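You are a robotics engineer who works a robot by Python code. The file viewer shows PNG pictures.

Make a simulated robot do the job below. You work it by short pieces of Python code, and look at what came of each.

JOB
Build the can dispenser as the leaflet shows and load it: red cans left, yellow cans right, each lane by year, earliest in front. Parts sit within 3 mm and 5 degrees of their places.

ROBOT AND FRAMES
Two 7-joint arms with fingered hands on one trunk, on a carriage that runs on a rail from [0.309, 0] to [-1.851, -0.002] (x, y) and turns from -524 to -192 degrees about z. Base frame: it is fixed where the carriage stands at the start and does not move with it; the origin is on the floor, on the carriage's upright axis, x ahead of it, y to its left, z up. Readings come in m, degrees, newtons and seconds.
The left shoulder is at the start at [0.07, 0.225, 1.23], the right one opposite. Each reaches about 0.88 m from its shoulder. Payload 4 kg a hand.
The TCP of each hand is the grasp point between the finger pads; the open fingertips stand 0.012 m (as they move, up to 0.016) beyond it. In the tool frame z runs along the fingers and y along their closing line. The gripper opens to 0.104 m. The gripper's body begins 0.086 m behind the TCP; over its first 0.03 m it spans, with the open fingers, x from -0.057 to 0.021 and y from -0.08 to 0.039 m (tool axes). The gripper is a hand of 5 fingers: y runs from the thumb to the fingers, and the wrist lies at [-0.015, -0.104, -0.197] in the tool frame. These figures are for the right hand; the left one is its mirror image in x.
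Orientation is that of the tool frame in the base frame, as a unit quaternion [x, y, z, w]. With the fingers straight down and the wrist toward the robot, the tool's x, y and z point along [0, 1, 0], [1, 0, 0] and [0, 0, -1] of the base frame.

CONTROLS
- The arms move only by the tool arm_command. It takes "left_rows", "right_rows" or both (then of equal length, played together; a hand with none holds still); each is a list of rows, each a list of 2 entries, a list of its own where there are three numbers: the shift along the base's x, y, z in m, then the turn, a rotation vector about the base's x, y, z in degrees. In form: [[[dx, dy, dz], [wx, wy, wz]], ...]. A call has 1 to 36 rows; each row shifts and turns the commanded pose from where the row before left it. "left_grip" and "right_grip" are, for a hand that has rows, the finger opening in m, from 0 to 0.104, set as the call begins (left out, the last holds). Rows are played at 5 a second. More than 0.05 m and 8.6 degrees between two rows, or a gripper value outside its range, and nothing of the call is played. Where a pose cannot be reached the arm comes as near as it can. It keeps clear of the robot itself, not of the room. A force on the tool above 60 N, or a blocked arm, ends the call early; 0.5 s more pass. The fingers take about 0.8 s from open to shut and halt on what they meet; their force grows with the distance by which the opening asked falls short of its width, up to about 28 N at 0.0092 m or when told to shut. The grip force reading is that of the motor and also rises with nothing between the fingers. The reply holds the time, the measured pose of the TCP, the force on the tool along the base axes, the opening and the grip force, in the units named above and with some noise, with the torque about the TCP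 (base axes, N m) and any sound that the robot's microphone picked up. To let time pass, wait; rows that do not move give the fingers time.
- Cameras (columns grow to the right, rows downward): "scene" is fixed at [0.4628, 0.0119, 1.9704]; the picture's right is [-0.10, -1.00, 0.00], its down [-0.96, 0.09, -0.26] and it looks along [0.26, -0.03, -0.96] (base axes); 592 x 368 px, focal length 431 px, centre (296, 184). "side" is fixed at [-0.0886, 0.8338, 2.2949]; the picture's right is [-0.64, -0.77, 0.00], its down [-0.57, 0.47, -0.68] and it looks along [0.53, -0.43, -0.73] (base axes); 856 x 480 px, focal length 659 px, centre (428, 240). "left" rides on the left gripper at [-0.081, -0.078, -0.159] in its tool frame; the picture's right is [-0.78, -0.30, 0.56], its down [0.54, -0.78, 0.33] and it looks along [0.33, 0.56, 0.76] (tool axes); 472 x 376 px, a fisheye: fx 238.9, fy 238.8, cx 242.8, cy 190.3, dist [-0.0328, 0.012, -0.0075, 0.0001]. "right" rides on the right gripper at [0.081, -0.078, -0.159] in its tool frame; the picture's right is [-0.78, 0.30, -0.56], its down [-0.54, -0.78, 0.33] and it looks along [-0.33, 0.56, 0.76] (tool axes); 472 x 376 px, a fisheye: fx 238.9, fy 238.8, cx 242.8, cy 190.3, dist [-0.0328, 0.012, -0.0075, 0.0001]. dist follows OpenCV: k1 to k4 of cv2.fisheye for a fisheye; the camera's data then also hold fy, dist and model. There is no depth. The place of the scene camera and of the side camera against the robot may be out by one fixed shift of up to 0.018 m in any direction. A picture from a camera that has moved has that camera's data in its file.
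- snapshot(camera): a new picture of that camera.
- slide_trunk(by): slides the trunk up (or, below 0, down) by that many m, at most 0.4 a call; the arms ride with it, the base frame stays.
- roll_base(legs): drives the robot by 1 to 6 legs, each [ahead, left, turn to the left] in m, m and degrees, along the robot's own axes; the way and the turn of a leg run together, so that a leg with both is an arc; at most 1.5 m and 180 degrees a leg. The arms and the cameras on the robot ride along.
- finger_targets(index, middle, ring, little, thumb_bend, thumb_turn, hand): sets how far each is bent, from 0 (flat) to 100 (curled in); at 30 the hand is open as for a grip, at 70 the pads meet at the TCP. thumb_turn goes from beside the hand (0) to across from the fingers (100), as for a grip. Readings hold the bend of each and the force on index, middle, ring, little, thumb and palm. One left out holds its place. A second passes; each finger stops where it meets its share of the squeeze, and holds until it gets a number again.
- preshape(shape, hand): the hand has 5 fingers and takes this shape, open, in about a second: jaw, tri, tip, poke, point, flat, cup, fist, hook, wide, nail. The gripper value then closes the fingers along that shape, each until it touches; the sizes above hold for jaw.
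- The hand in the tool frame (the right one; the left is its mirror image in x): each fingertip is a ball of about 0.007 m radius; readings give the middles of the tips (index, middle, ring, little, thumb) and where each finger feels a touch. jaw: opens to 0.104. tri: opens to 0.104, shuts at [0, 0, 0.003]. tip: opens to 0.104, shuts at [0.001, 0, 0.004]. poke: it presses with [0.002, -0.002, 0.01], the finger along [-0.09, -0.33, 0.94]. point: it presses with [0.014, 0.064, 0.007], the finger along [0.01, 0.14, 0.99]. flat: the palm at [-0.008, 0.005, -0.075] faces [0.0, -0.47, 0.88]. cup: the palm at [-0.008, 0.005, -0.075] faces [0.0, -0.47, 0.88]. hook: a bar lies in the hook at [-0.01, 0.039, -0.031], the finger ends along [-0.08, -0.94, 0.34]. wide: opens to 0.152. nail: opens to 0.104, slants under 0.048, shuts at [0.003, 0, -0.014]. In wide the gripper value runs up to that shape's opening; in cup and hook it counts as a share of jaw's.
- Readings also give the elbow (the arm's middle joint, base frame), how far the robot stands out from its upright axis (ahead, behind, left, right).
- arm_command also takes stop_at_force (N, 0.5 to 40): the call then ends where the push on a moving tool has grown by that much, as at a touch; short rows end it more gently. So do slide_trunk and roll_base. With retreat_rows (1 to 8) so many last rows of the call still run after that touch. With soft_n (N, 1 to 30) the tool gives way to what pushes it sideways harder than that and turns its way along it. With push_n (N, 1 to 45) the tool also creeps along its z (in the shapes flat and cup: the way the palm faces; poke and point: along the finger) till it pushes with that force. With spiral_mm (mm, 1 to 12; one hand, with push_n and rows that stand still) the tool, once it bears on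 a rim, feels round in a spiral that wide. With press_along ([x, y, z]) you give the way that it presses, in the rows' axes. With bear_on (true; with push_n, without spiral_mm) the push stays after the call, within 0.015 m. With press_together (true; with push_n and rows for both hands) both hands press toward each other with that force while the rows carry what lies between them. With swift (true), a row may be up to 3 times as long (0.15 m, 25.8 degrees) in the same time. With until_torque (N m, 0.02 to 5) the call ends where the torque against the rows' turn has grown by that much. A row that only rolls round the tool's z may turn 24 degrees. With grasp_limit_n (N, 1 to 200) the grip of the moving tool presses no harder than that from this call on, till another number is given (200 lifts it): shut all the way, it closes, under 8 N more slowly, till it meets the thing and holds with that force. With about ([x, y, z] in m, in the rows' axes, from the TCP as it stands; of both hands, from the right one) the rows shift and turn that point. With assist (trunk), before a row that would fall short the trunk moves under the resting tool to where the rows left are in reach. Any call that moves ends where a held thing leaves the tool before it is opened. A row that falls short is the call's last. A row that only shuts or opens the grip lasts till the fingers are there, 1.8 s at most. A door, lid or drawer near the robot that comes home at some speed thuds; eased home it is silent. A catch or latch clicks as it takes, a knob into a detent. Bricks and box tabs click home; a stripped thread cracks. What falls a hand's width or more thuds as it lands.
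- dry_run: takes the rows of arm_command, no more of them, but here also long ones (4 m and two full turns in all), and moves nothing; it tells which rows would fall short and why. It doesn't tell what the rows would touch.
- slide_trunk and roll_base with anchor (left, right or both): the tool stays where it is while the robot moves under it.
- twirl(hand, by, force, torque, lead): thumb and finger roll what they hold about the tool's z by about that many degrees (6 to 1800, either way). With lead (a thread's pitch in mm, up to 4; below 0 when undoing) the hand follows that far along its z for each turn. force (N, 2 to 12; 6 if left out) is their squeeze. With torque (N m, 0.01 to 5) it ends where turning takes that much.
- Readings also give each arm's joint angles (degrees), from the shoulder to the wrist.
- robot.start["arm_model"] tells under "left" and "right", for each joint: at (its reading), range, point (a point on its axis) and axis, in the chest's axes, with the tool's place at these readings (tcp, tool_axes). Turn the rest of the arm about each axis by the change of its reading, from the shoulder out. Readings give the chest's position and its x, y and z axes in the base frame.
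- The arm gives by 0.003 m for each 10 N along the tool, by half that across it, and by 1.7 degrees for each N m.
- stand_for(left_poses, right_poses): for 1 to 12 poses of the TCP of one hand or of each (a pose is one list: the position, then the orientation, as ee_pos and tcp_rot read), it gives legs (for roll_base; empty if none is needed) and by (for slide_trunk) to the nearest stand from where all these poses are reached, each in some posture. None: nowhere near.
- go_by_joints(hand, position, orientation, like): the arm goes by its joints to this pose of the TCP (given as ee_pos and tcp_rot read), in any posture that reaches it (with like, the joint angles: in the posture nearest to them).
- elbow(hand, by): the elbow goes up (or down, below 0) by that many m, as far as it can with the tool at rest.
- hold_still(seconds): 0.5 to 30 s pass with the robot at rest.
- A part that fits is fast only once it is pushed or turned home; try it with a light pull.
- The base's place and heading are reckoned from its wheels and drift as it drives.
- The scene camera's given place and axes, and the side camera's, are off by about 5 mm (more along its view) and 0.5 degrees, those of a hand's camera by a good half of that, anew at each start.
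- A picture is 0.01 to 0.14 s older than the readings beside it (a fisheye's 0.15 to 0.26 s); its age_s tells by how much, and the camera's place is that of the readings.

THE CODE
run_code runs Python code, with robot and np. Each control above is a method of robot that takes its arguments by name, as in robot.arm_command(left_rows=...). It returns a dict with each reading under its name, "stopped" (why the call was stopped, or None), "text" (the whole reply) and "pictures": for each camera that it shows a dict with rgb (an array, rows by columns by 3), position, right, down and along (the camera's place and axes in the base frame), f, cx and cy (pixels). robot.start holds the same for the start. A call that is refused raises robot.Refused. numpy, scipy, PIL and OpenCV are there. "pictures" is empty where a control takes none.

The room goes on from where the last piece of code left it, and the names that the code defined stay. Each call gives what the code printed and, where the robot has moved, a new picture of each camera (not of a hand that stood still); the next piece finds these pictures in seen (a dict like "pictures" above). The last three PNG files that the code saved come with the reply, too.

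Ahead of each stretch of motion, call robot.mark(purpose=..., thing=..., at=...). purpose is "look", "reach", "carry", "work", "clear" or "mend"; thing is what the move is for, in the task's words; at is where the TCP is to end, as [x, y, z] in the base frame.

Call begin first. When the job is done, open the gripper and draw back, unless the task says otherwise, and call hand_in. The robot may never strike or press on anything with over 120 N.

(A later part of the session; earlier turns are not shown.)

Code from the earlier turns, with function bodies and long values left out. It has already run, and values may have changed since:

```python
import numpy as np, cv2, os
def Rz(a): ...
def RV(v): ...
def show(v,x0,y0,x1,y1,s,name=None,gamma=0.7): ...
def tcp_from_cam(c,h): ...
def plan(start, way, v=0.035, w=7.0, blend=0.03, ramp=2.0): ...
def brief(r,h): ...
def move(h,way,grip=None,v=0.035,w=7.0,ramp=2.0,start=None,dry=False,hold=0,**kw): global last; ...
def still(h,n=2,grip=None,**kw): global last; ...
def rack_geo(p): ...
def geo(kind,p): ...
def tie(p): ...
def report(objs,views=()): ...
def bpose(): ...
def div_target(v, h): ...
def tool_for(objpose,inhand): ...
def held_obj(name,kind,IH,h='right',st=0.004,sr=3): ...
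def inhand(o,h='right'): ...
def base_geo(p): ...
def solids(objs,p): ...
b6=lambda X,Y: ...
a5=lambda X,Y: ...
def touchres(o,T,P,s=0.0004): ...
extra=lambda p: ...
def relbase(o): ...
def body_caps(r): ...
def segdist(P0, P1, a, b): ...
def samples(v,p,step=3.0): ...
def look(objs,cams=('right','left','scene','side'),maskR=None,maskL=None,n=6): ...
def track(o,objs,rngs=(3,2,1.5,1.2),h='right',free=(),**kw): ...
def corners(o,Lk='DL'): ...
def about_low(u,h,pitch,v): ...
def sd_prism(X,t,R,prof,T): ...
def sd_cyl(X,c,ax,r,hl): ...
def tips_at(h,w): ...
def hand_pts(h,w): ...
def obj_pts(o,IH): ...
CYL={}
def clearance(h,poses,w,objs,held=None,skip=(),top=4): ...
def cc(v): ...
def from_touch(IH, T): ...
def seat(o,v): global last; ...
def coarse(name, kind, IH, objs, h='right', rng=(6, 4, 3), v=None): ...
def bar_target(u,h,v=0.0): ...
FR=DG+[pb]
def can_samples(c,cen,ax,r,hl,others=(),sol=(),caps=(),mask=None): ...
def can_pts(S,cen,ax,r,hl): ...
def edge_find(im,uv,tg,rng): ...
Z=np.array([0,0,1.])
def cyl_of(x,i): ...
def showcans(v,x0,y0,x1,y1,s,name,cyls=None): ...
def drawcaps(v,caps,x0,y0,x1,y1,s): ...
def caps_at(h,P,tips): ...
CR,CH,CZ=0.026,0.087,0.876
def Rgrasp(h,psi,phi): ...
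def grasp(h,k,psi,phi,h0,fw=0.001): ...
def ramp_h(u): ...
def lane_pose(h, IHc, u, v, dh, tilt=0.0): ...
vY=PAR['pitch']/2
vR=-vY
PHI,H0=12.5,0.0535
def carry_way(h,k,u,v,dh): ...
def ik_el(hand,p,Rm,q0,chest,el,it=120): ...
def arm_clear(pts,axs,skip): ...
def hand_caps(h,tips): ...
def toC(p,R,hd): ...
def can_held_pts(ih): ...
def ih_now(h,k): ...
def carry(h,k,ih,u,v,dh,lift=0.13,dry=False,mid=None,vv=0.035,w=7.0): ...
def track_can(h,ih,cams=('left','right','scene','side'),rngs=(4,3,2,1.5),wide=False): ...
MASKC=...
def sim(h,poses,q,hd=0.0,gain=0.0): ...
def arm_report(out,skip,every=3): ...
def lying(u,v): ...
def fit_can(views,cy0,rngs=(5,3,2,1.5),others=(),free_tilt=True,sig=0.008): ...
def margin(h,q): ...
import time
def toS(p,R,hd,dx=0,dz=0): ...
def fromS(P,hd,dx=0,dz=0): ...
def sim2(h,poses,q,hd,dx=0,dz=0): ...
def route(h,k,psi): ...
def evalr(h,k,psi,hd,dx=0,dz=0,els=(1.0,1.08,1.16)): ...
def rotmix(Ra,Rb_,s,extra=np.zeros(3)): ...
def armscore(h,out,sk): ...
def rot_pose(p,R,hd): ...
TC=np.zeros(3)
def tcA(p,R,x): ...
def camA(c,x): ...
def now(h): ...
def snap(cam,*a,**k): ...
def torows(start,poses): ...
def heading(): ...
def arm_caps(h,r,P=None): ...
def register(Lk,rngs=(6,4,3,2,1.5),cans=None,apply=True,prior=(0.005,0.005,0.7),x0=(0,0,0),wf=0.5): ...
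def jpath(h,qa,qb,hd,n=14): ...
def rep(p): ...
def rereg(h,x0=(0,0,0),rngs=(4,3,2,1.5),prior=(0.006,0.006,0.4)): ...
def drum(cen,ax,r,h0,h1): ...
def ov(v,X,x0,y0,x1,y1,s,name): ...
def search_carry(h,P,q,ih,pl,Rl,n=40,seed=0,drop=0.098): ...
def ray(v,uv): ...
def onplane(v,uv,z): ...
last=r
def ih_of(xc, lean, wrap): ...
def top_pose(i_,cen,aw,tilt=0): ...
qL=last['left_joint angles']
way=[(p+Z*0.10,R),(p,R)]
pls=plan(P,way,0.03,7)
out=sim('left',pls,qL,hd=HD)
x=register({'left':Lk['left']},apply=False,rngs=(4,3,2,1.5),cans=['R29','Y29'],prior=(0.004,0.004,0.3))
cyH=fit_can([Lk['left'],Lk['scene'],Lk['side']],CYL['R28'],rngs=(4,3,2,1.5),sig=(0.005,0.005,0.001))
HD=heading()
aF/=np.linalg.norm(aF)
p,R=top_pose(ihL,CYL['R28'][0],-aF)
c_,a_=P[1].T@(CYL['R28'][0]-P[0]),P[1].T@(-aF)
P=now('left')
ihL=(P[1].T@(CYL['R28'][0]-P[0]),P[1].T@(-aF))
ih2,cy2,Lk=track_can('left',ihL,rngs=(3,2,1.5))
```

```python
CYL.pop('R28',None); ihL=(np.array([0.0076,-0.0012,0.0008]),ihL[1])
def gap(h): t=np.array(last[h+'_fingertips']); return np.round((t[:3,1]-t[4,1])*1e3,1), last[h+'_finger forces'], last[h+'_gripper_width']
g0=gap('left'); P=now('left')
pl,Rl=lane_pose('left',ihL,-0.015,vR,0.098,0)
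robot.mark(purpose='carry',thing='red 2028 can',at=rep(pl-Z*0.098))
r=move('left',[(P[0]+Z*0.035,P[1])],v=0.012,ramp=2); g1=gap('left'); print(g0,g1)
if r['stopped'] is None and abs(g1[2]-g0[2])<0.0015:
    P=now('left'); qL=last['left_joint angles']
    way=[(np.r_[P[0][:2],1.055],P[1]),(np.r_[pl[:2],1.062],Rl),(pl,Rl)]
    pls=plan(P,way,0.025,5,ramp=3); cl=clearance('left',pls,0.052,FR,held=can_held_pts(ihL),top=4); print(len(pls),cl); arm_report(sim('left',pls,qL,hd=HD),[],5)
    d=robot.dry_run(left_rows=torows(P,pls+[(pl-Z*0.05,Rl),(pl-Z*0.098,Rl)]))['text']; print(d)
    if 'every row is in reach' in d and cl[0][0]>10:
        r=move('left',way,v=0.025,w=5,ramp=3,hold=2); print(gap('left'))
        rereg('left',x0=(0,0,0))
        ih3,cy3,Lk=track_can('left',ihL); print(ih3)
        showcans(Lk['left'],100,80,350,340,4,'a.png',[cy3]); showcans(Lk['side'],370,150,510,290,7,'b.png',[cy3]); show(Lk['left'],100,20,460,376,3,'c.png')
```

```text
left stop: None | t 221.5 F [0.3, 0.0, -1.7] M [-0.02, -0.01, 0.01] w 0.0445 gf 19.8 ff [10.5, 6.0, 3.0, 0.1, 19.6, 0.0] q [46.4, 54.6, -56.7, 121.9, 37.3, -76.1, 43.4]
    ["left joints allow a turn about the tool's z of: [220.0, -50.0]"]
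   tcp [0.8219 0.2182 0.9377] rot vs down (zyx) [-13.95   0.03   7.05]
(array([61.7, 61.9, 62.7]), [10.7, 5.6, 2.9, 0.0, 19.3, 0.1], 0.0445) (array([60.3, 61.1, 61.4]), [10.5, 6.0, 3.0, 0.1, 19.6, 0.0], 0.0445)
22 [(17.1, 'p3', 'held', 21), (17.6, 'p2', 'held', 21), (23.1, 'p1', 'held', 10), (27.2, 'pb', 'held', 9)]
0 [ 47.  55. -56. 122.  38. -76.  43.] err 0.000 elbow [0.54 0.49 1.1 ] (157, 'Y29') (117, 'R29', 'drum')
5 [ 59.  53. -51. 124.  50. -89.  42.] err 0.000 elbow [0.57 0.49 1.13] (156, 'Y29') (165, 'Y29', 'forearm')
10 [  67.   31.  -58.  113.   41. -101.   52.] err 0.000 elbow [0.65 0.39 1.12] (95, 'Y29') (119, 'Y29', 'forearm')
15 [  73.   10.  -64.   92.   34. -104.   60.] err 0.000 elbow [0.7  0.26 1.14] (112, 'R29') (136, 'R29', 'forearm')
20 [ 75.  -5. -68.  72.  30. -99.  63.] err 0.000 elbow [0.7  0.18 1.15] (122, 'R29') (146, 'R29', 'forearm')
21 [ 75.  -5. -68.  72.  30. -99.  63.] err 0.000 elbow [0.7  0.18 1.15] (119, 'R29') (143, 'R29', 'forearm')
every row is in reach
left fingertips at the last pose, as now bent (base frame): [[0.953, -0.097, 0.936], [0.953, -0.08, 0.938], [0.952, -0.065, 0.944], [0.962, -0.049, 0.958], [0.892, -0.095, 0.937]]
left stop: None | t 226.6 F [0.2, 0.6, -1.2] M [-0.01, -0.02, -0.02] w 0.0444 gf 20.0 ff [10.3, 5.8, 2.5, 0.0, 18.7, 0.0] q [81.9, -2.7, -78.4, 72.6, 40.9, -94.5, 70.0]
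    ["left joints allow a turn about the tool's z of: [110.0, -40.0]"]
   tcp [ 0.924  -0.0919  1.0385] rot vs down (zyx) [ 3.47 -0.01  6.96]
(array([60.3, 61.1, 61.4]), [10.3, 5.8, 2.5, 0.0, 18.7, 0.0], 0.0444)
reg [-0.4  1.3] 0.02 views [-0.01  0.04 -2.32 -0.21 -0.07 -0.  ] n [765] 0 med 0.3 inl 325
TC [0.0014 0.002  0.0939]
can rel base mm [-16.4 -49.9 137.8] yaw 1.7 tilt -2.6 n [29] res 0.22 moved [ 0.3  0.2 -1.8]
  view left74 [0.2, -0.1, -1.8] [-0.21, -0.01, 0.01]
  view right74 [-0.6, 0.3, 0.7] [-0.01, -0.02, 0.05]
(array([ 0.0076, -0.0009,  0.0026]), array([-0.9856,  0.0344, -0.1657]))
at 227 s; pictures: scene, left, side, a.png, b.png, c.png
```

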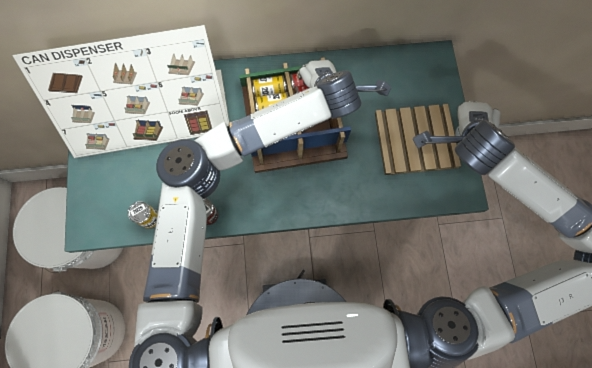

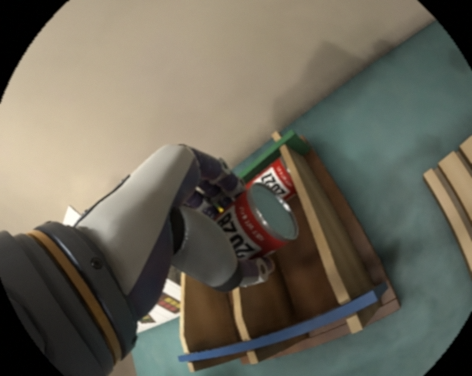

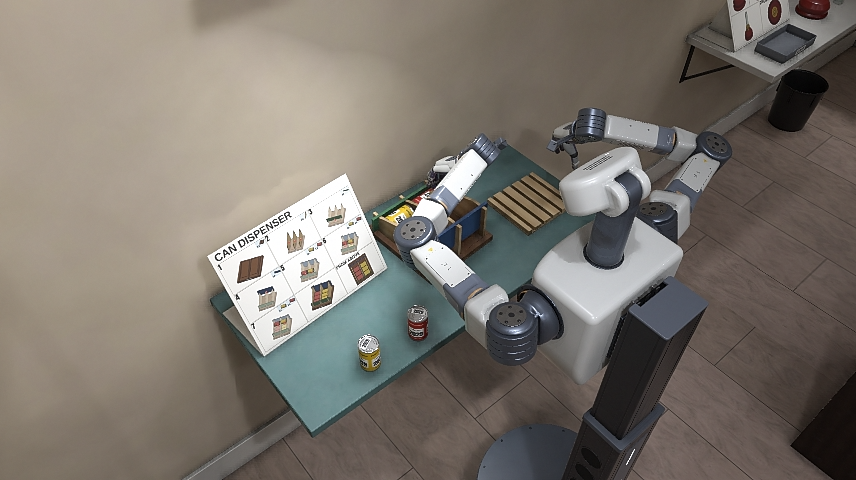

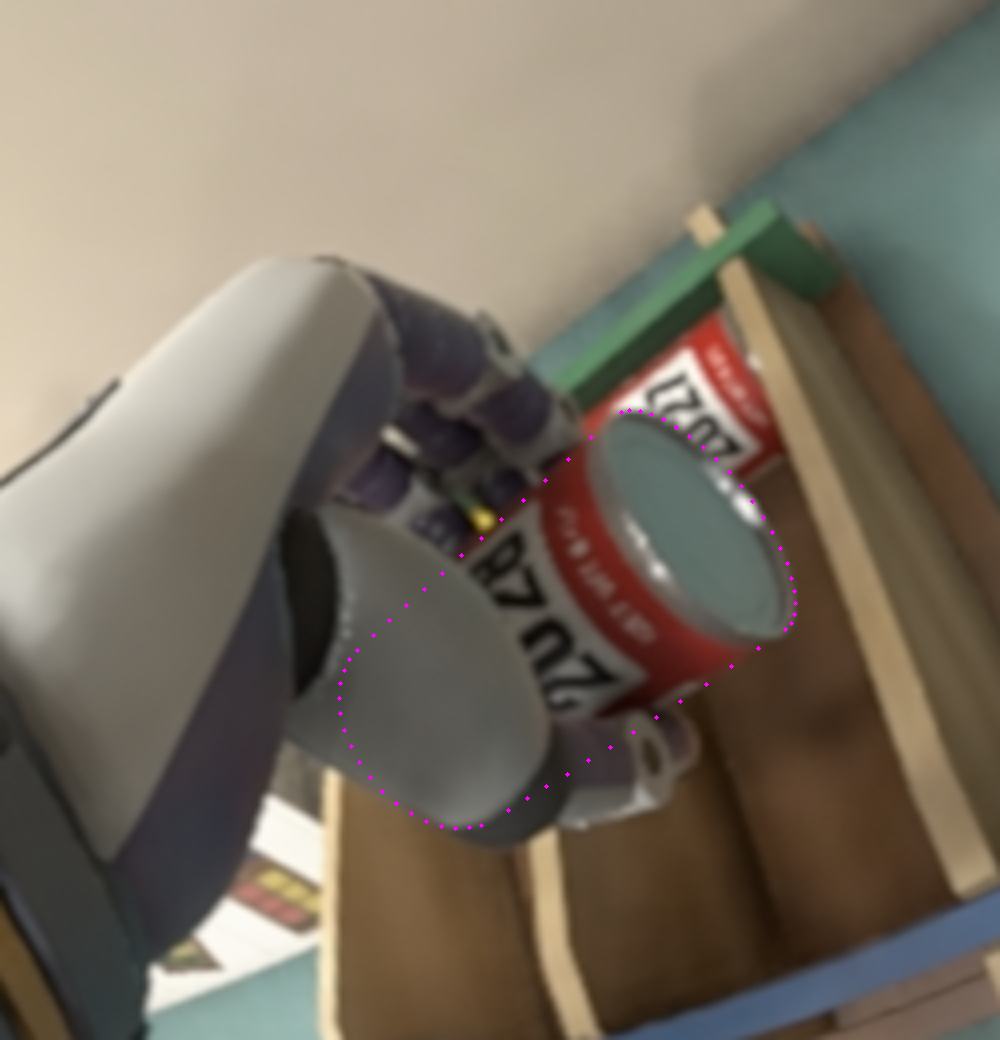

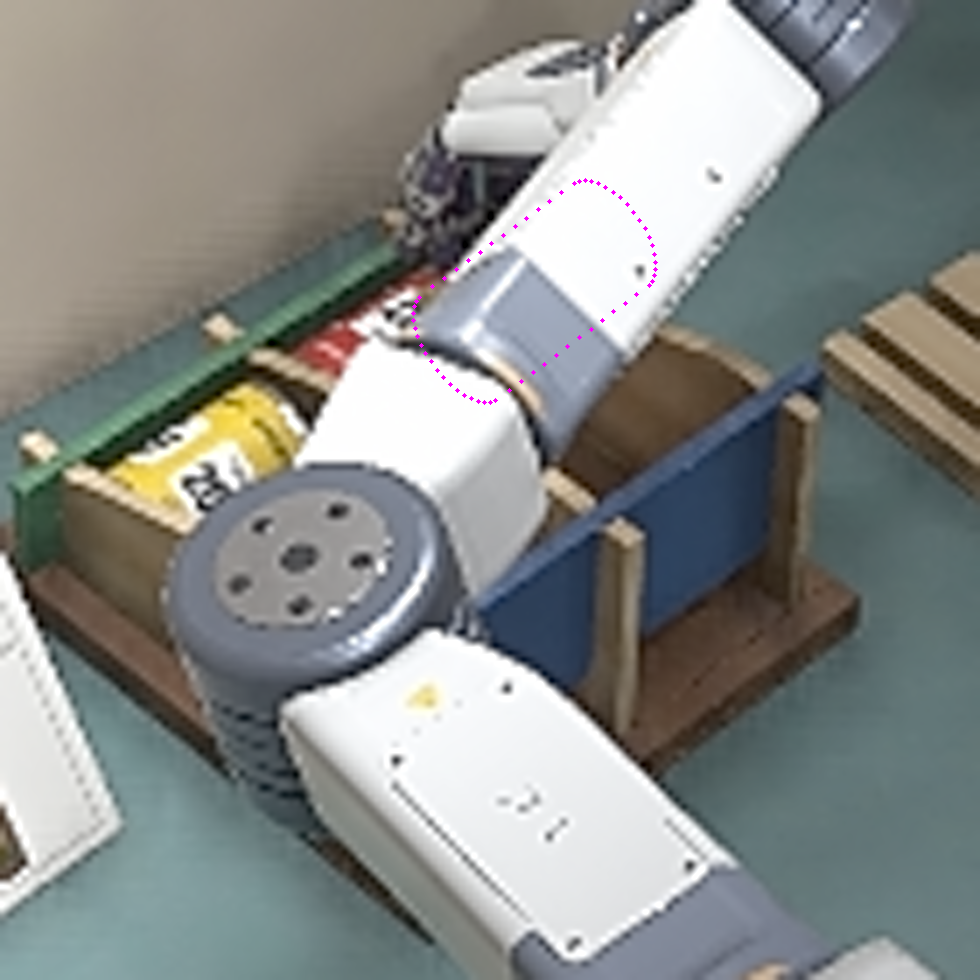

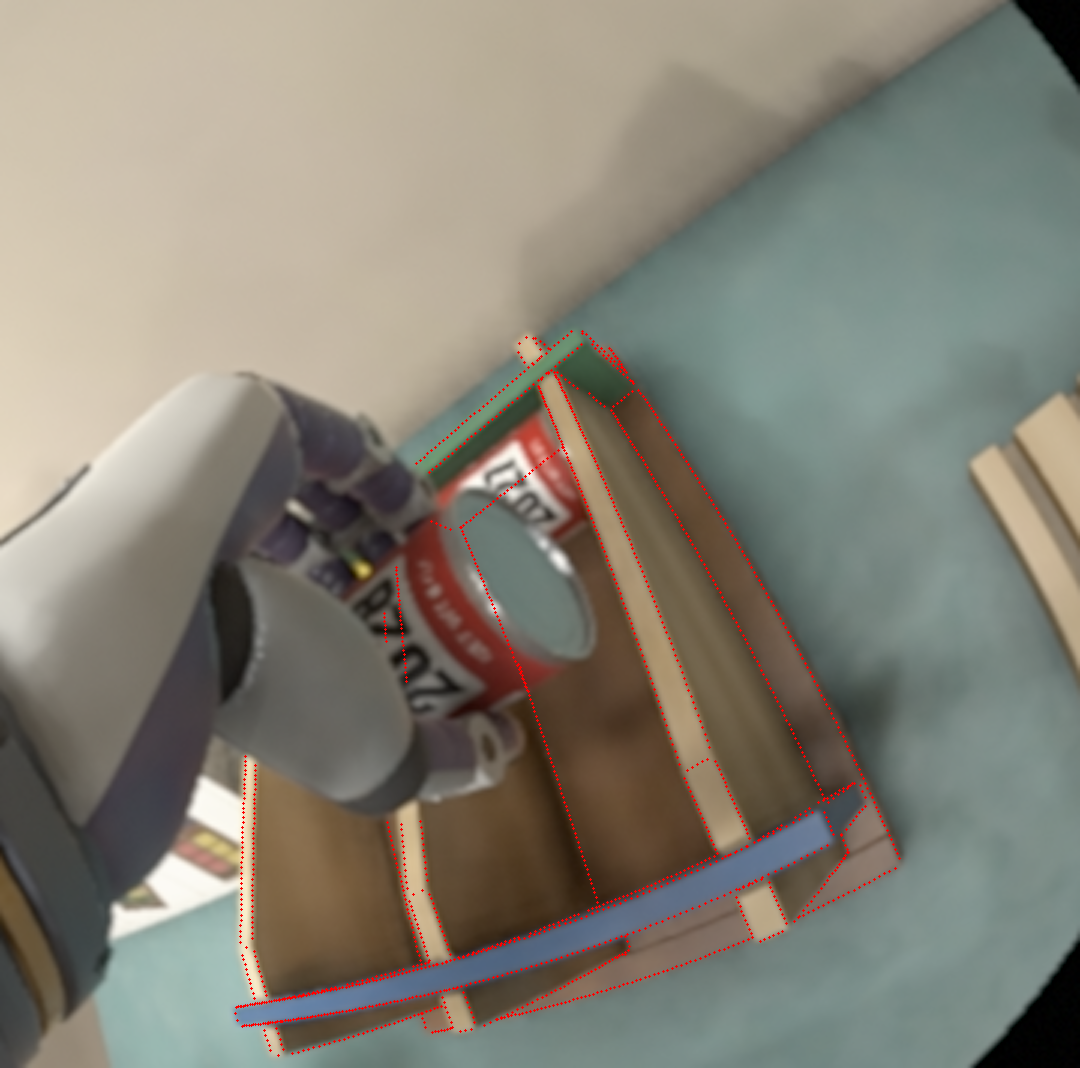

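```python
HD=heading(); pl,Rl=lane_pose('left',ihL,-0.015,vR-0.0003,0)
pls=plan(now('left'),[(pl+Z*0.09,Rl),(pl,Rl)],0.01,5); cl=clearance('left',pls,0.066,FR,top=4); print(cl)
if cl[0][0]>3:
    r=move('left',[(pl+Z*0.09,Rl),(pl-Z*0.002,Rl)],v=0.006,w=2,ramp=1,stop_at_force=3.0)
    print(now('left')[0]-pl,gap('left'))
# plan the side grasps of the last two cans
CYL['R28L']=lying(0.0235,vR); CYL['R28L']=(CYL['R28L'][0]+Z*0.001,)+CYL['R28L'][1:]
for phi in (7,9):
  for k,sk in (('Y29',['Y29']),('R29',['Y29','R29'])):
    for psi in (-80,-95,-110):
        p,R,i_=grasp('left',k,psi,phi,H0+0.001,fw=-0.001)
        print(phi,k,psi,clearance('left',[(p+Z*z,R) for z in (0,0.04,0.08)],0.074,FR,skip=sk,top=3),i_[0])
```

```text
[(6.4, 'p2', 'little1', 12), (8.0, 'R27L', 'index1', 12), (11.7, 'p3', 'index0', 12), (12.2, 'base', 'thumb2', 12)]
left stop: stopped in row 19 (left hand): the force on the tool changed by as much as was asked; the commanded pose now lies on the row's line, as far along as the tool got | t 231.6 F [0.2, -0.5, -1.4] M [0.04, 0.0, -0.04] w 0.0444 gf 19.7 ff [10.5, 5.8, 2.7, 0.0, 18.8, 0.0] q [77.4, -3.1, -89.2, 68.7, 40.0, -84.5, 75.9]
    ["left joints allow a turn about the tool's z of: [110.0, -40.0]", "stopped in row 19 (left hand): the force on the tool changed by as much as was asked; the commanded pose now lies on the row's line, as far along as the tool got"]
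   tcp [ 0.927  -0.0889  0.9407] rot vs down (zyx) [ 3.58 -0.15  7.6 ]
[0.0016 0.0024 0.0024] (array([60.4, 61.2, 61.5]), [10.5, 5.8, 2.7, 0.0, 18.8, 0.0], 0.0444)
7 Y29 -80 [(3.3, 'table', 'little0', 0), (112.8, 'R29', 'thumb2', 0), (139.5, 'leaflet', 'ring1', 0)] [0.0108 0.     0.0023]
7 Y29 -95 [(3.3, 'table', 'little0', 0), (117.8, 'R29', 'index2', 0), (130.2, 'leaflet', 'ring0', 0)] [0.0108 0.     0.0023]
7 Y29 -110 [(3.3, 'table', 'little0', 0), (106.3, 'R29', 'index2', 0), (124.7, 'leaflet', 'ring0', 0)] [0.0108 0.     0.0023]
7 R29 -80 [(3.3, 'table', 'little0', 0), (140.0, 'base', 'middle2', 0), (149.7, 'pb', 'index2', 1)] [0.0108 0.     0.0023]
7 R29 -95 [(3.3, 'table', 'little0', 0), (129.6, 'base', 'middle2', 0), (140.4, 'pb', 'index2', 1)] [0.0108 0.     0.0023]
7 R29 -110 [(3.3, 'table', 'little0', 0), (121.0, 'base', 'middle2', 0), (132.5, 'pb', 'index1', 1)] [0.0108 0.     0.0023]
9 Y29 -80 [(5.0, 'table', 'little0', 0), (112.8, 'R29', 'thumb2', 0), (139.7, 'leaflet', 'ring1', 0)] [0.0107 0.     0.0027]
9 Y29 -95 [(5.0, 'table', 'little0', 0), (117.6, 'R29', 'index2', 0), (130.3, 'leaflet', 'ring0', 0)] [0.0107 0.     0.0027]
9 Y29 -110 [(5.0, 'table', 'little0', 0), (106.1, 'R29', 'index2', 0), (124.6, 'leaflet', 'ring0', 0)] [0.0107 0.     0.0027]
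9 R29 -80 [(5.0, 'table', 'little0', 0), (140.4, 'base', 'middle2', 0), (149.5, 'pb', 'index2', 1)] [0.0107 0.     0.0027]
9 R29 -95 [(5.0, 'table', 'little0', 0), (129.9, 'base', 'middle2', 0), (140.3, 'pb', 'index2', 1)] [0.0107 0.     0.0027]
9 R29 -110 [(5.0, 'table', 'little0', 0), (121.2, 'base', 'middle2', 0), (132.3, 'pb', 'index1', 1)] [0.0107 0.     0.0027]
at 232 s; pictures: scene, left, side
```

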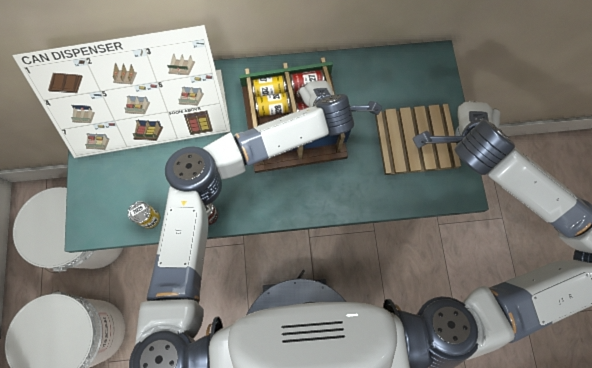

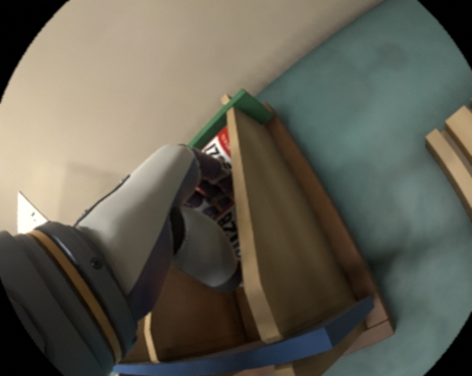

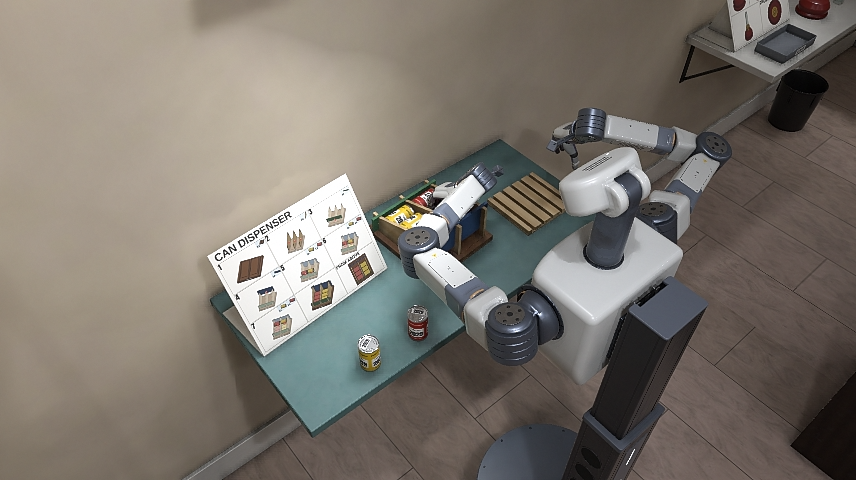

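```python
res=[]; t=time.time()
for lean,xc in ((8,0.012),(9,0.011),(10,0.0105)):
  i_=ih_of(xc,lean,0.003)
  for tl in (0,8,16,24):
    for dh in (0.002,0.008,0.014):
      best=None
      for u in (-0.032,-0.036,-0.040,-0.044,-0.048,-0.052):
        pl,Rl=lane_pose('left',i_,u,vY,dh,tl)
        cl=clearance('left',[(pl,Rl)],0.060,FR,top=3)
        if best is None or cl[0][0]>best[0][0][0]: best=(cl,u)
      print(lean,xc,tl,dh,best[1],[c[:3] for c in best[0]])
print(time.time()-t)
```

```text
8 0.012 0 0.002 -0.052 [(-5.8, 'pb', 'thumb0'), (-2.8, 'Y28L', 'index1'), (6.9, 'p2', 'index0')]
8 0.012 0 0.008 -0.048 [(-2.0, 'Y28L', 'index1'), (-1.8, 'pb', 'thumb0'), (8.6, 'p2', 'index0')]
8 0.012 0 0.014 -0.044 [(-0.5, 'Y28L', 'index2'), (2.2, 'pb', 'thumb0'), (10.3, 'p2', 'thumb0')]
8 0.012 8 0.002 -0.052 [(-7.1, 'Y28L', 'index1'), (-0.3, 'pb', 'thumb0'), (6.0, 'p2', 'index0')]
8 0.012 8 0.008 -0.052 [(-4.0, 'Y28L', 'index1'), (-0.3, 'pb', 'thumb0'), (7.4, 'p2', 'index0')]
8 0.012 8 0.014 -0.052 [(-0.3, 'pb', 'thumb0'), (-0.2, 'Y28L', 'index1'), (8.7, 'p2', 'index0')]
8 0.012 16 0.002 -0.052 [(-9.6, 'Y28L', 'index1'), (3.1, 'pb', 'thumb1'), (5.1, 'p2', 'index0')]
8 0.012 16 0.008 -0.052 [(-7.4, 'Y28L', 'index1'), (3.1, 'pb', 'thumb1'), (6.4, 'p2', 'index0')]
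8 0.012 16 0.014 -0.052 [(-4.5, 'Y28L', 'index1'), (3.1, 'pb', 'thumb1'), (7.6, 'p2', 'index0')]
8 0.012 24 0.002 -0.052 [(-13.4, 'Y28L', 'index0'), (3.8, 'p2', 'index0'), (5.8, 'base', 'index2')]
8 0.012 24 0.008 -0.052 [(-10.0, 'Y28L', 'index1'), (5.1, 'p2', 'index0'), (6.7, 'pb', 'thumb2')]
8 0.012 24 0.014 -0.052 [(-7.0, 'Y28L', 'index1'), (6.4, 'p2', 'index0'), (6.7, 'pb', 'thumb2')]
9 0.011 0 0.002 -0.052 [(-5.8, 'pb', 'thumb0'), (-2.9, 'Y28L', 'index1'), (6.9, 'p2', 'index0')]
9 0.011 0 0.008 -0.048 [(-2.1, 'Y28L', 'index1'), (-1.8, 'pb', 'thumb0'), (8.8, 'p2', 'index0')]
9 0.011 0 0.014 -0.044 [(-0.5, 'Y28L', 'index2'), (2.2, 'pb', 'thumb0'), (10.2, 'p2', 'thumb0')]
9 0.011 8 0.002 -0.052 [(-7.2, 'Y28L', 'index1'), (-0.3, 'pb', 'thumb0'), (5.9, 'p2', 'index0')]
9 0.011 8 0.008 -0.052 [(-4.1, 'Y28L', 'index1'), (-0.3, 'pb', 'thumb0'), (7.4, 'p2', 'index0')]
9 0.011 8 0.014 -0.052 [(-0.3, 'Y28L', 'index1'), (-0.3, 'pb', 'thumb0'), (8.9, 'p2', 'index0')]
9 0.011 16 0.002 -0.052 [(-9.6, 'Y28L', 'index1'), (3.1, 'pb', 'thumb1'), (5.1, 'p2', 'index0')]
9 0.011 16 0.008 -0.052 [(-7.4, 'Y28L', 'index1'), (3.1, 'pb', 'thumb1'), (6.3, 'p2', 'index0')]
9 0.011 16 0.014 -0.052 [(-4.6, 'Y28L', 'index1'), (3.1, 'pb', 'thumb1'), (7.6, 'p2', 'index0')]
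9 0.011 24 0.002 -0.052 [(-13.5, 'Y28L', 'index0'), (3.7, 'p2', 'index0'), (5.7, 'base', 'index2')]
9 0.011 24 0.008 -0.052 [(-10.0, 'Y28L', 'index1'), (5.1, 'p2', 'index0'), (6.7, 'pb', 'thumb2')]
9 0.011 24 0.014 -0.052 [(-7.1, 'Y28L', 'index1'), (6.4, 'p2', 'index0'), (6.7, 'pb', 'thumb2')]
10 0.0105 0 0.002 -0.052 [(-5.8, 'pb', 'thumb0'), (-2.9, 'Y28L', 'index1'), (6.5, 'p2', 'index0')]
10 0.0105 0 0.008 -0.048 [(-2.2, 'Y28L', 'index1'), (-1.8, 'pb', 'thumb0'), (8.4, 'p2', 'index0')]
10 0.0105 0 0.014 -0.044 [(-0.6, 'Y28L', 'index2'), (2.2, 'pb', 'thumb0'), (9.5, 'p2', 'thumb0')]
10 0.0105 8 0.002 -0.052 [(-7.2, 'Y28L', 'index1'), (-0.3, 'pb', 'thumb0'), (5.3, 'p2', 'index0')]
10 0.0105 8 0.008 -0.052 [(-4.2, 'Y28L', 'index1'), (-0.3, 'pb', 'thumb0'), (6.9, 'p2', 'index0')]
10 0.0105 8 0.014 -0.052 [(-0.3, 'Y28L', 'index1'), (-0.3, 'pb', 'thumb0'), (8.5, 'p2', 'index0')]
10 0.0105 16 0.002 -0.052 [(-9.6, 'Y28L', 'index1'), (3.1, 'pb', 'thumb1'), (4.4, 'p2', 'index0')]
10 0.0105 16 0.008 -0.052 [(-7.4, 'Y28L', 'index1'), (3.1, 'pb', 'thumb1'), (5.8, 'p2', 'index0')]
10 0.0105 16 0.014 -0.052 [(-4.6, 'Y28L', 'index1'), (3.1, 'pb', 'thumb1'), (7.1, 'p2', 'index0')]
10 0.0105 24 0.002 -0.052 [(-13.6, 'Y28L', 'index0'), (3.0, 'p2', 'index0'), (5.6, 'base', 'index2')]
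10 0.0105 24 0.008 -0.052 [(-10.0, 'Y28L', 'index1'), (4.6, 'p2', 'index0'), (6.7, 'pb', 'thumb2')]
10 0.0105 24 0.014 -0.052 [(-7.1, 'Y28L', 'index1'), (5.8, 'p2', 'index0'), (6.7, 'pb', 'thumb2')]
2.154329538345337
at 232 s; pictures: none, as the robot has not moved
```

```python
i_=ih_of(0.011,9,0.003); i_[0][1]=0
for tl in (-10,-5,0,5):
    for dh in (0.010,0.014,0.018,0.022,0.026):
      best=None
      for u in np.arange(-0.030,-0.052,-0.001):
        pl,Rl=lane_pose('left',i_,u,vY,dh,tl)
        cl=clearance('left',[(pl,Rl)],0.057,FR,top=3)
        if best is None or cl[0][0]>best[0][0][0]: best=(cl,u)
      print(tl,dh,round(best[1],3),[c[:3] for c in best[0]])
def search_reach(h,P,q,k,sk,psis,phi,h0,n=40,seed=0,rise=0.12):
    rng=np.random.default_rng(seed); res=[]; up=P[0]+Z*rise
    for it in range(n):
        psi=rng.choice(psis); p,R,i_=grasp(h,k,psi,phi,h0,fw=-0.001); ph=p+Z*0.11
        f=rng.uniform(0.3,0.75); pm=up+(ph-up)*f+rng.normal(0,0.03,3); pm[2]=rng.uniform(1.08,1.13); s=rng.uniform(0.5,1.0); ex=rng.normal(0,10,3)
        way=[(up,P[1]),(up+[-0.01,0.03,0.025],rotmix(P[1],R,0.08)),(pm,rotmix(P[1],R,s,ex)),(ph,R),(p,R)]
        pls=plan(P,way,0.04,7.5); out=sim(h,pls,q,hd=HD); err,st,mg,ac,Q=armscore(h,out,sk)
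        cl=clearance(h,pls[6:-4],0.074,FR,skip=sk,top=1)[0]
        res.append((err*1000+st-min(mg,15)+max(0,30-ac)+max(0,35-cl[0])+len(pls)*0.7,psi,pm,s,ex,err,st,mg,ac,Q[-1],out[-1][1][3],way,len(pls),cl))
    res.sort(key=lambda x:x[0])
    for r_ in res[:5]: print(round(r_[0]),r_[1],r_[2].round(2),round(r_[3],2),r_[4].round(0),'err %.3f step %.0f marg %.0f ac %d'%r_[5:9],r_[9].round(0),r_[10].round(2),r_[12],r_[13])
    return res[0][11],res[0][1]
P=now('left'); qL=last['left_joint angles']
wayY,psiY=search_reach('left',P,qL,'Y29',['Y29'],[-85,-95,-105,-115],9,H0+0.002,n=50)
```

```text
-10 0.01 -0.039 [(-0.6, 'pb', 'thumb0'), (-0.4, 'Y28L', 'index2'), (7.9, 'p2', 'thumb0')]
-10 0.014 -0.037 [(0.4, 'Y28L', 'index2'), (1.4, 'pb', 'thumb0'), (8.7, 'p2', 'thumb0')]
-10 0.018 -0.036 [(2.4, 'Y28L', 'index2'), (2.6, 'pb', 'thumb0'), (9.3, 'p2', 'thumb0')]
-10 0.022 -0.034 [(4.0, 'Y28L', 'index2'), (4.6, 'pb', 'thumb0'), (10.0, 'p2', 'thumb0')]
-10 0.026 -0.032 [(6.1, 'Y28L', 'index2'), (6.8, 'pb', 'thumb0'), (10.8, 'p2', 'thumb0')]
-5 0.01 -0.042 [(-0.2, 'pb', 'thumb0'), (0.1, 'Y28L', 'index2'), (8.8, 'p2', 'thumb0')]
-5 0.014 -0.04 [(0.9, 'Y28L', 'index2'), (1.8, 'pb', 'thumb0'), (9.4, 'p2', 'thumb0')]
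-5 0.018 -0.039 [(2.5, 'Y28L', 'index2'), (2.8, 'pb', 'thumb0'), (10.2, 'p2', 'thumb0')]
-5 0.022 -0.037 [(3.8, 'Y28L', 'index2'), (4.8, 'pb', 'thumb0'), (10.6, 'p1', 'little2')]
-5 0.026 -0.036 [(5.8, 'pb', 'thumb0'), (6.1, 'Y28L', 'index2'), (11.3, 'p1', 'little2')]
0 0.01 -0.045 [(-1.0, 'Y28L', 'index1'), (-0.2, 'pb', 'thumb0'), (9.3, 'p2', 'index0')]
0 0.014 -0.043 [(0.8, 'Y28L', 'index1'), (1.8, 'pb', 'thumb0'), (10.1, 'p2', 'thumb0')]
0 0.018 -0.042 [(2.8, 'pb', 'thumb0'), (2.9, 'Y28L', 'index2'), (10.6, 'p1', 'little2')]
0 0.022 -0.04 [(4.1, 'Y28L', 'index2'), (4.8, 'pb', 'thumb0'), (10.6, 'p1', 'little2')]
0 0.026 -0.039 [(5.8, 'pb', 'thumb0'), (6.1, 'Y28L', 'index2'), (10.7, 'p1', 'little2')]
5 0.01 -0.049 [(-1.2, 'Y28L', 'index1'), (-0.8, 'pb', 'thumb0'), (8.4, 'p2', 'index0')]
5 0.014 -0.048 [(0.2, 'pb', 'thumb0'), (0.8, 'Y28L', 'index1'), (9.5, 'p2', 'index0')]
5 0.018 -0.046 [(2.2, 'pb', 'thumb0'), (2.4, 'Y28L', 'index1'), (10.5, 'p2', 'index0')]
5 0.022 -0.044 [(4.2, 'pb', 'thumb0'), (4.4, 'Y28L', 'index1'), (10.6, 'p1', 'little2')]
5 0.026 -0.042 [(6.2, 'pb', 'thumb0'), (6.3, 'Y28L', 'index2'), (10.6, 'p1', 'little2')]
15 -85 [0.9 0.1 1.1] 0.94 [11. -9.  8.] err 0.000 step 11 marg 21 ac 49 [ 37.  89. -92.  95.  35.  56. 109.] [0.39 0.57 1.21] 27 (66.5, 'leaflet', 'little1', 6)
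33 -115 [0.89 0.08 1.1 ] 0.98 [  8.   1. -14.] err 0.000 step 10 marg 12 ac 15 [ -2.  59.  -9.  74. 146. -86. -23.] [0.39 0.51 1.05] 29 (48.3, 'leaflet', 'palm', 9)
36 -115 [0.88 0.05 1.08] 0.93 [-4. -7.  2.] err 0.000 step 11 marg 10 ac 15 [ -2.  60. -10.  74. 147. -85. -23.] [0.39 0.52 1.06] 29 (46.7, 'p1', 'little2', 10)
36 -85 [0.79 0.12 1.09] 0.79 [-14.  21. -13.] err 0.000 step 30 marg 12 ac 35 [-34.  51.  18.  95. 148. -55. -20.] [0.27 0.49 1.05] 26 (40.0, 'pb', 'ring2', 7)
37 -85 [0.78 0.16 1.1 ] 0.7 [-3. 15. 20.] err 0.000 step 27 marg 6 ac 49 [ -5.  89. -49.  95.  34.  55. 110.] [0.39 0.57 1.21] 23 (68.1, 'p1', 'ring2', 2)
at 232 s; pictures: none, as the robot has not moved
```

```python
def search_reach(h,P,q,k,sk,psis,phi,h0,n=40,seed=0,rise=0.12):
    rng=np.random.default_rng(seed); res=[]; up=P[0]+Z*rise
    for it in range(n):
        psi=rng.choice(psis); p,R,i_=grasp(h,k,psi,phi,h0,fw=-0.001); ph=p+Z*0.11
        f=rng.uniform(0.3,0.8); pm=up+(ph-up)*f+rng.normal(0,0.03,3)+[0.03,0.02,0]; pm[2]=rng.uniform(1.06,1.12); s=rng.uniform(0.6,1.05); ex=rng.normal(0,10,3)+[-10,0,-8]
        way=[(up,P[1]),(up+[-0.01,0.03,0.025],rotmix(P[1],R,0.08)),(pm,rotmix(P[1],R,min(s,1),ex)),(ph,R),(p,R)]
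        pls=plan(P,way,0.04,7.5); out=sim(h,pls,q,hd=HD); err,st,mg,ac,Q=armscore(h,out,sk); j6=Q[:,5].max()
        cl=clearance(h,pls[6:-4],0.074,FR,skip=sk,top=1)[0]
        res.append((err*1000+st-min(mg,15)+max(0,22-ac)+max(0,35-cl[0])+len(pls)*0.7+max(0,j6+35),psi,pm,s,ex,err,st,mg,ac,Q[-1],out[-1][1][3],way,len(pls),cl,j6))
    res.sort(key=lambda x:x[0])
    for r_ in res[:5]: print(round(r_[0]),r_[1],r_[2].round(2),round(r_[3],2),r_[4].round(0),'err %.3f step %.0f marg %.0f ac %d'%r_[5:9],r_[9].round(0),r_[10].round(2),r_[12],r_[13],round(r_[14]))
    return res[0][11],res[0][1]
wayY,psiY=search_reach('left',P,qL,'Y29',['Y29'],[-90,-97,-104,-111],10,H0+0.002,n=50)
wayQ,psiQ=search_reach('left',P,qL,'R29',['Y29','R29'],[-100,-110,-120,-130],10,H0+0.002,n=50)
```

```text
21 -111 [0.92 0.1  1.11] 0.63 [-23.   4.  -4.] err 0.000 step 10 marg 12 ac 19 [ -7.  59.  -4.  77. 146. -81. -23.] [0.37 0.52 1.06] 28 (42.2, 'leaflet', 'little0', 8) -54
22 -90 [0.82 0.15 1.07] 0.86 [-24.  21. -21.] err 0.000 step 15 marg 16 ac 25 [-29.  51.  17.  92. 144. -61. -18.] [0.29 0.49 1.04] 28 (33.3, 'p1', 'ring2', 7) -52
24 -97 [0.92 0.05 1.1 ] 0.77 [-17.  -9. -13.] err 0.000 step 13 marg 13 ac 19 [-24.  57.   9.  87. 148. -66. -22.] [0.32 0.51 1.06] 30 (41.5, 'leaflet', 'palm', 9) -40
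28 -111 [0.89 0.07 1.06] 0.76 [ 1. -3. -7.] err 0.000 step 13 marg 8 ac 18 [ -7.  62.  -8.  77. 150. -79. -25.] [0.37 0.52 1.07] 27 (40.5, 'p1', 'ring2', 7) -53
30 -111 [0.84 0.17 1.09] 1.0 [-18.  -3. -17.] err 0.000 step 12 marg 6 ac 18 [ -7.  62.  -9.  77. 150. -79. -25.] [0.37 0.52 1.07] 29 (42.1, 'leaflet', 'drum', 12) -57
12 -130 [0.92 0.04 1.11] 0.63 [-23.   4.  -4.] err 0.000 step 8 marg 21 ac 23 [  9.  50. -22.  88. 134. -79. -14.] [0.43 0.48 1.01] 27 (43.4, 'pb', 'ring2', 12) -63
12 -130 [0.82 0.12 1.09] 0.86 [  4.   4. -13.] err 0.000 step 10 marg 21 ac 22 [ 11.  54. -28.  88. 139. -76. -17.] [0.43 0.49 1.03] 24 (45.9, 'pb', 'ring2', 9) -73
13 -120 [0.87 0.12 1.08] 0.67 [-10.   3.  -4.] err 0.000 step 10 marg 18 ac 21 [  2.  57. -23.  95. 142. -65. -18.] [0.4  0.51 1.04] 23 (56.8, 'leaflet', 'little0', 6) -58
13 -130 [0.79 0.1  1.12] 0.8 [-16.  18. -21.] err 0.000 step 9 marg 21 ac 23 [  8.  50. -21.  88. 134. -79. -14.] [0.43 0.48 1.01] 27 (41.2, 'pb', 'little1', 12) -77
13 -130 [0.87 0.07 1.11] 0.87 [ -1.  -7. -21.] err 0.000 step 9 marg 21 ac 22 [ 10.  52. -25.  88. 137. -77. -16.] [0.43 0.49 1.02] 27 (44.8, 'pb', 'ring2', 13) -74
at 232 s; pictures: none, as the robot has not moved
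```

```python
P=now('left'); print(clearance('left',[(P[0]+Z*z,P[1]) for z in np.arange(0,0.1,0.01)],0.063,[o for o in FR],skip=['R28L'],top=4))
p,R=wayY[-1]
d=robot.dry_run(left_rows=torows(P,plan(P,wayY,0.05,8.5,ramp=1)))['text']; print(d)
robot.mark(purpose='clear',thing='red 2028 can',at=rep(wayY[0][0]))
r=still('left',4,grip=0.063)
r=move('left',wayY[:1],v=0.024,w=3,ramp=3)
if 'every row is in reach' in d:
    robot.mark(purpose='reach',thing='yellow 2029 can',at=rep(p))
    r=move('left',wayY[1:-1],grip=0.074,v=0.038,w=7.5,hold=2); print(last['left_elbow'])
    Lk=look(FR,maskR=MASKC['right'],maskL=MASKC['left'])
    x=register({'left':Lk['left']},apply=False,rngs=(4,3,2,1.5),prior=(0.004,0.004,0.3))
    showcans(Lk['left'],130,60,430,376,3,'a.png'); showcans(Lk['scene'],110,50,370,250,4,'b.png')
```

```text
[(4.5, 'p2', 'little1', 0), (8.3, 'R27L', 'index1', 0), (14.2, 'p3', 'index0', 0), (14.8, 'base', 'thumb2', 0)]
every row is in reach
left fingertips at the last pose, as now bent (base frame): [[0.718, 0.342, 0.937], [0.72, 0.344, 0.92], [0.723, 0.351, 0.905], [0.738, 0.36, 0.891], [0.663, 0.366, 0.931]]
left stop: None | t 233.2 F [0.6, 0.6, 0.0] M [-0.01, 0.02, 0.0] w 0.0646 gf 0.0 ff [0.2, 0.2, 0.0, 0.0, 0.0, 0.0] q [77.4, -3.0, -89.2, 69.0, 39.9, -84.6, 76.0]
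    ["left joints allow a turn about the tool's z of: [110.0, -40.0]"]
   tcp [ 0.926  -0.0901  0.9391] rot vs down (zyx) [ 3.51 -0.15  7.51]
left stop: None | t 235.3 F [0.4, -0.1, 0.0] M [0.01, 0.02, -0.03] w 0.0642 gf 0.0 ff [0.0, 0.1, 0.0, 0.0, 0.0, 0.0] q [89.2, -2.5, -84.2, 71.3, 49.7, -92.1, 72.0]
    ["left joints allow a turn about the tool's z of: [110.0, -40.0]"]
   tcp [ 0.9281 -0.0893  1.0615] rot vs down (zyx) [ 3.42 -0.17  7.38]
left stop: None | t 240.4 F [0.0, -0.1, 0.6] M [-0.01, -0.01, 0.0] w 0.0741 gf 0.0 ff [0.0, 0.0, 0.0, 0.0, 0.1, 0.0] q [-14.8, 59.8, 17.1, 91.5, 142.5, -81.2, -3.9]
    ["left joints allow a turn about the tool's z of: [70.0, -160.0]"]
   tcp [0.6931 0.3623 1.0415] rot vs down (zyx) [-21.12   0.24 -79.79]
[0.3497, 0.5205, 1.0676]
reg [-0.8  0.4] -0.07 views [-0.05  0.03  0.11 -0.02 -0.   -0.02] n [353] 47 med 0.21 inl 242
at 240 s; pictures: scene, left, side, a.png, b.png
```

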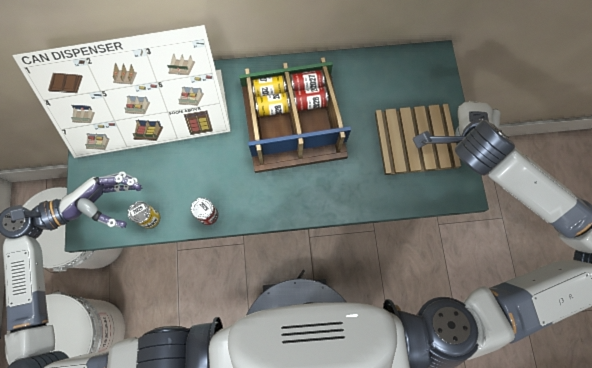

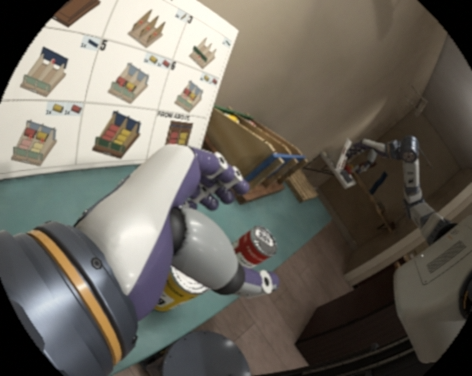

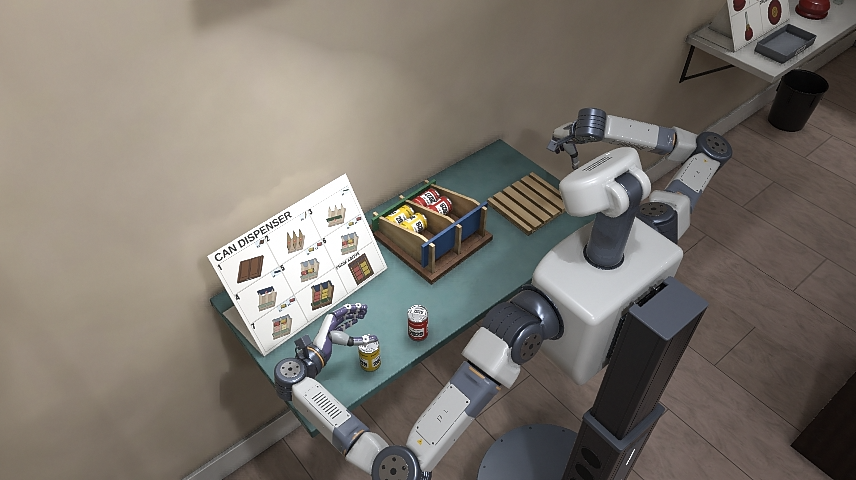

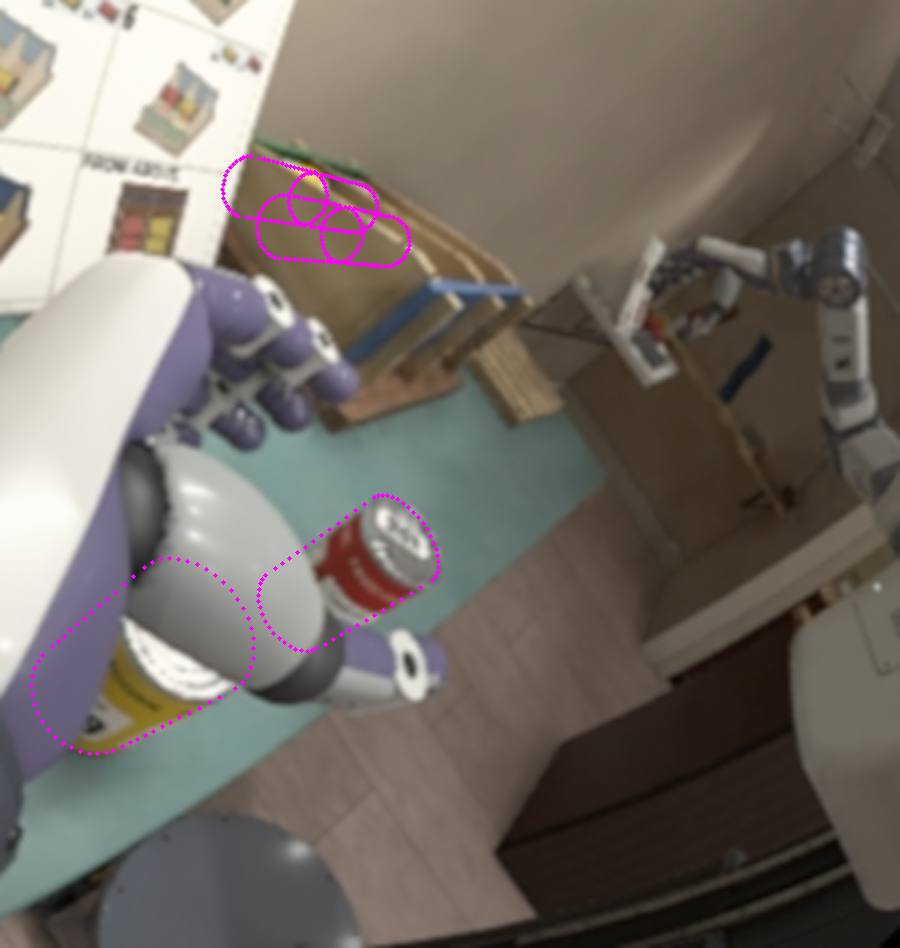

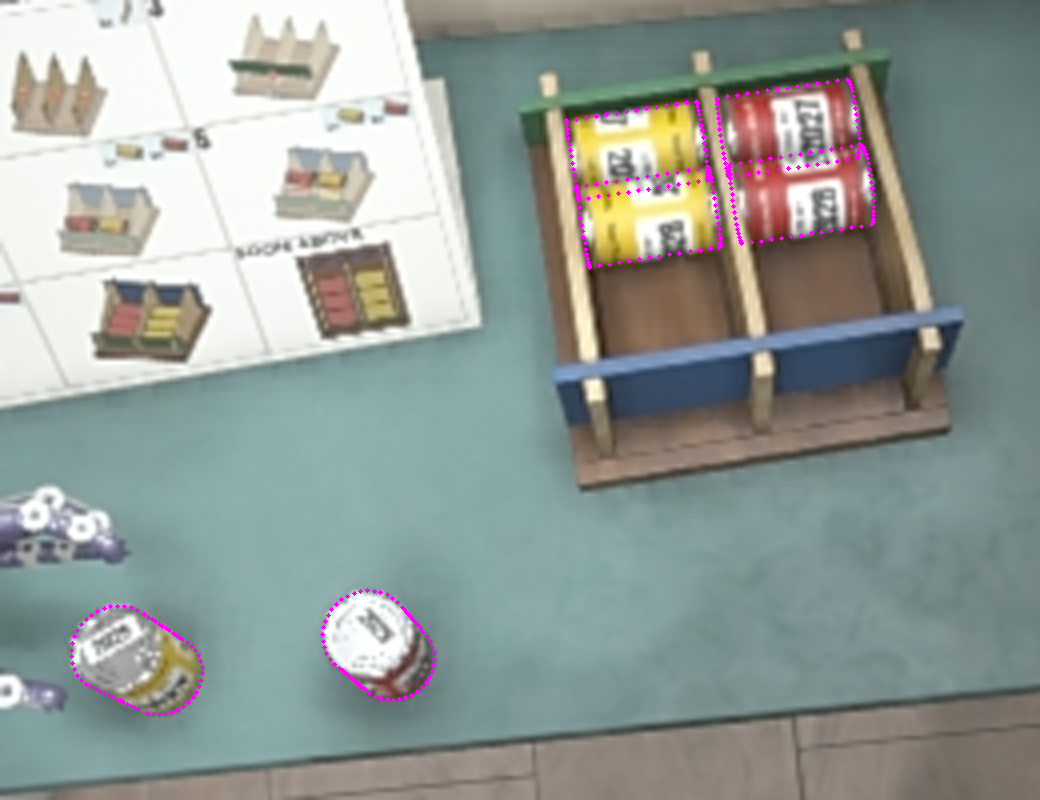

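```python
def depth_check(h,k):
    Lk=look(FR,cams=(h,),maskR=MASKC['right'],maskL=MASKC['left']); v=Lk[h]
    c_=fit_can([v],CYL[k],rngs=(4,3,2,1.5),free_tilt=False,sig=(0.004,0.004,0.001)); P=now(h)
    c=P[1].T@(c_[0]-P[0]); a=P[1].T@Z; c2=P[1].T@(CYL[k][0]-P[0])
    print('camera: in hand',c.round(4),'axis z at thumb %.4f'%(c[2]-c[0]*a[2]/a[0]),'| model',c2.round(4),'%.4f'%(c2[2]-c2[0]*a[2]/a[0]))
    showcans(v,140,130,320,320,5,'a.png',[c_]); return c_
r=move('left',[(p+Z*0.09,R),(p+Z*0.025,R)],v=0.02,w=5)
r=move('left',[(p,R)],v=0.005,w=2,ramp=1,hold=1,stop_at_force=3.5); print(last['left_elbow'],now('left')[0]-p)
c_=depth_check('left','Y29')
```

```text
left stop: None | t 242.2 F [-0.6, -0.2, 1.0] M [0.0, -0.01, -0.01] w 0.0741 gf 0.0 ff [0.0, 0.0, 0.1, 0.0, 0.0, 0.0] q [-9.1, 53.0, 8.1, 81.3, 137.0, -84.8, -13.0]
    ["left joints allow a turn about the tool's z of: [60.0, -130.0]"]
   tcp [0.6934 0.3617 0.9558] rot vs down (zyx) [-21.13   0.03 -80.32]
left stop: None | t 243.9 F [0.0, -0.8, 0.3] M [0.01, 0.02, 0.0] w 0.0741 gf 0.0 ff [0.0, 0.0, 0.0, 0.0, 0.0, 0.1] q [-7.6, 51.9, 5.3, 78.1, 136.0, -85.2, -16.0]
    ["left joints allow a turn about the tool's z of: [50.0, -140.0]"]
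   tcp [0.6937 0.361  0.9315] rot vs down (zyx) [-21.01   0.31 -79.96]
[0.3646, 0.492, 1.0255] [-0.0004 -0.0008 -0.    ]
n [27] res 0.19 moved [-1.5 -1.   0.3] [-0.  0.]
camera: in hand [ 0.0112 -0.0008  0.0036] axis z at thumb 0.0016 | model [0.0118 0.0002 0.0022] 0.0001
at 244 s; pictures: scene, left, side, a.png
```

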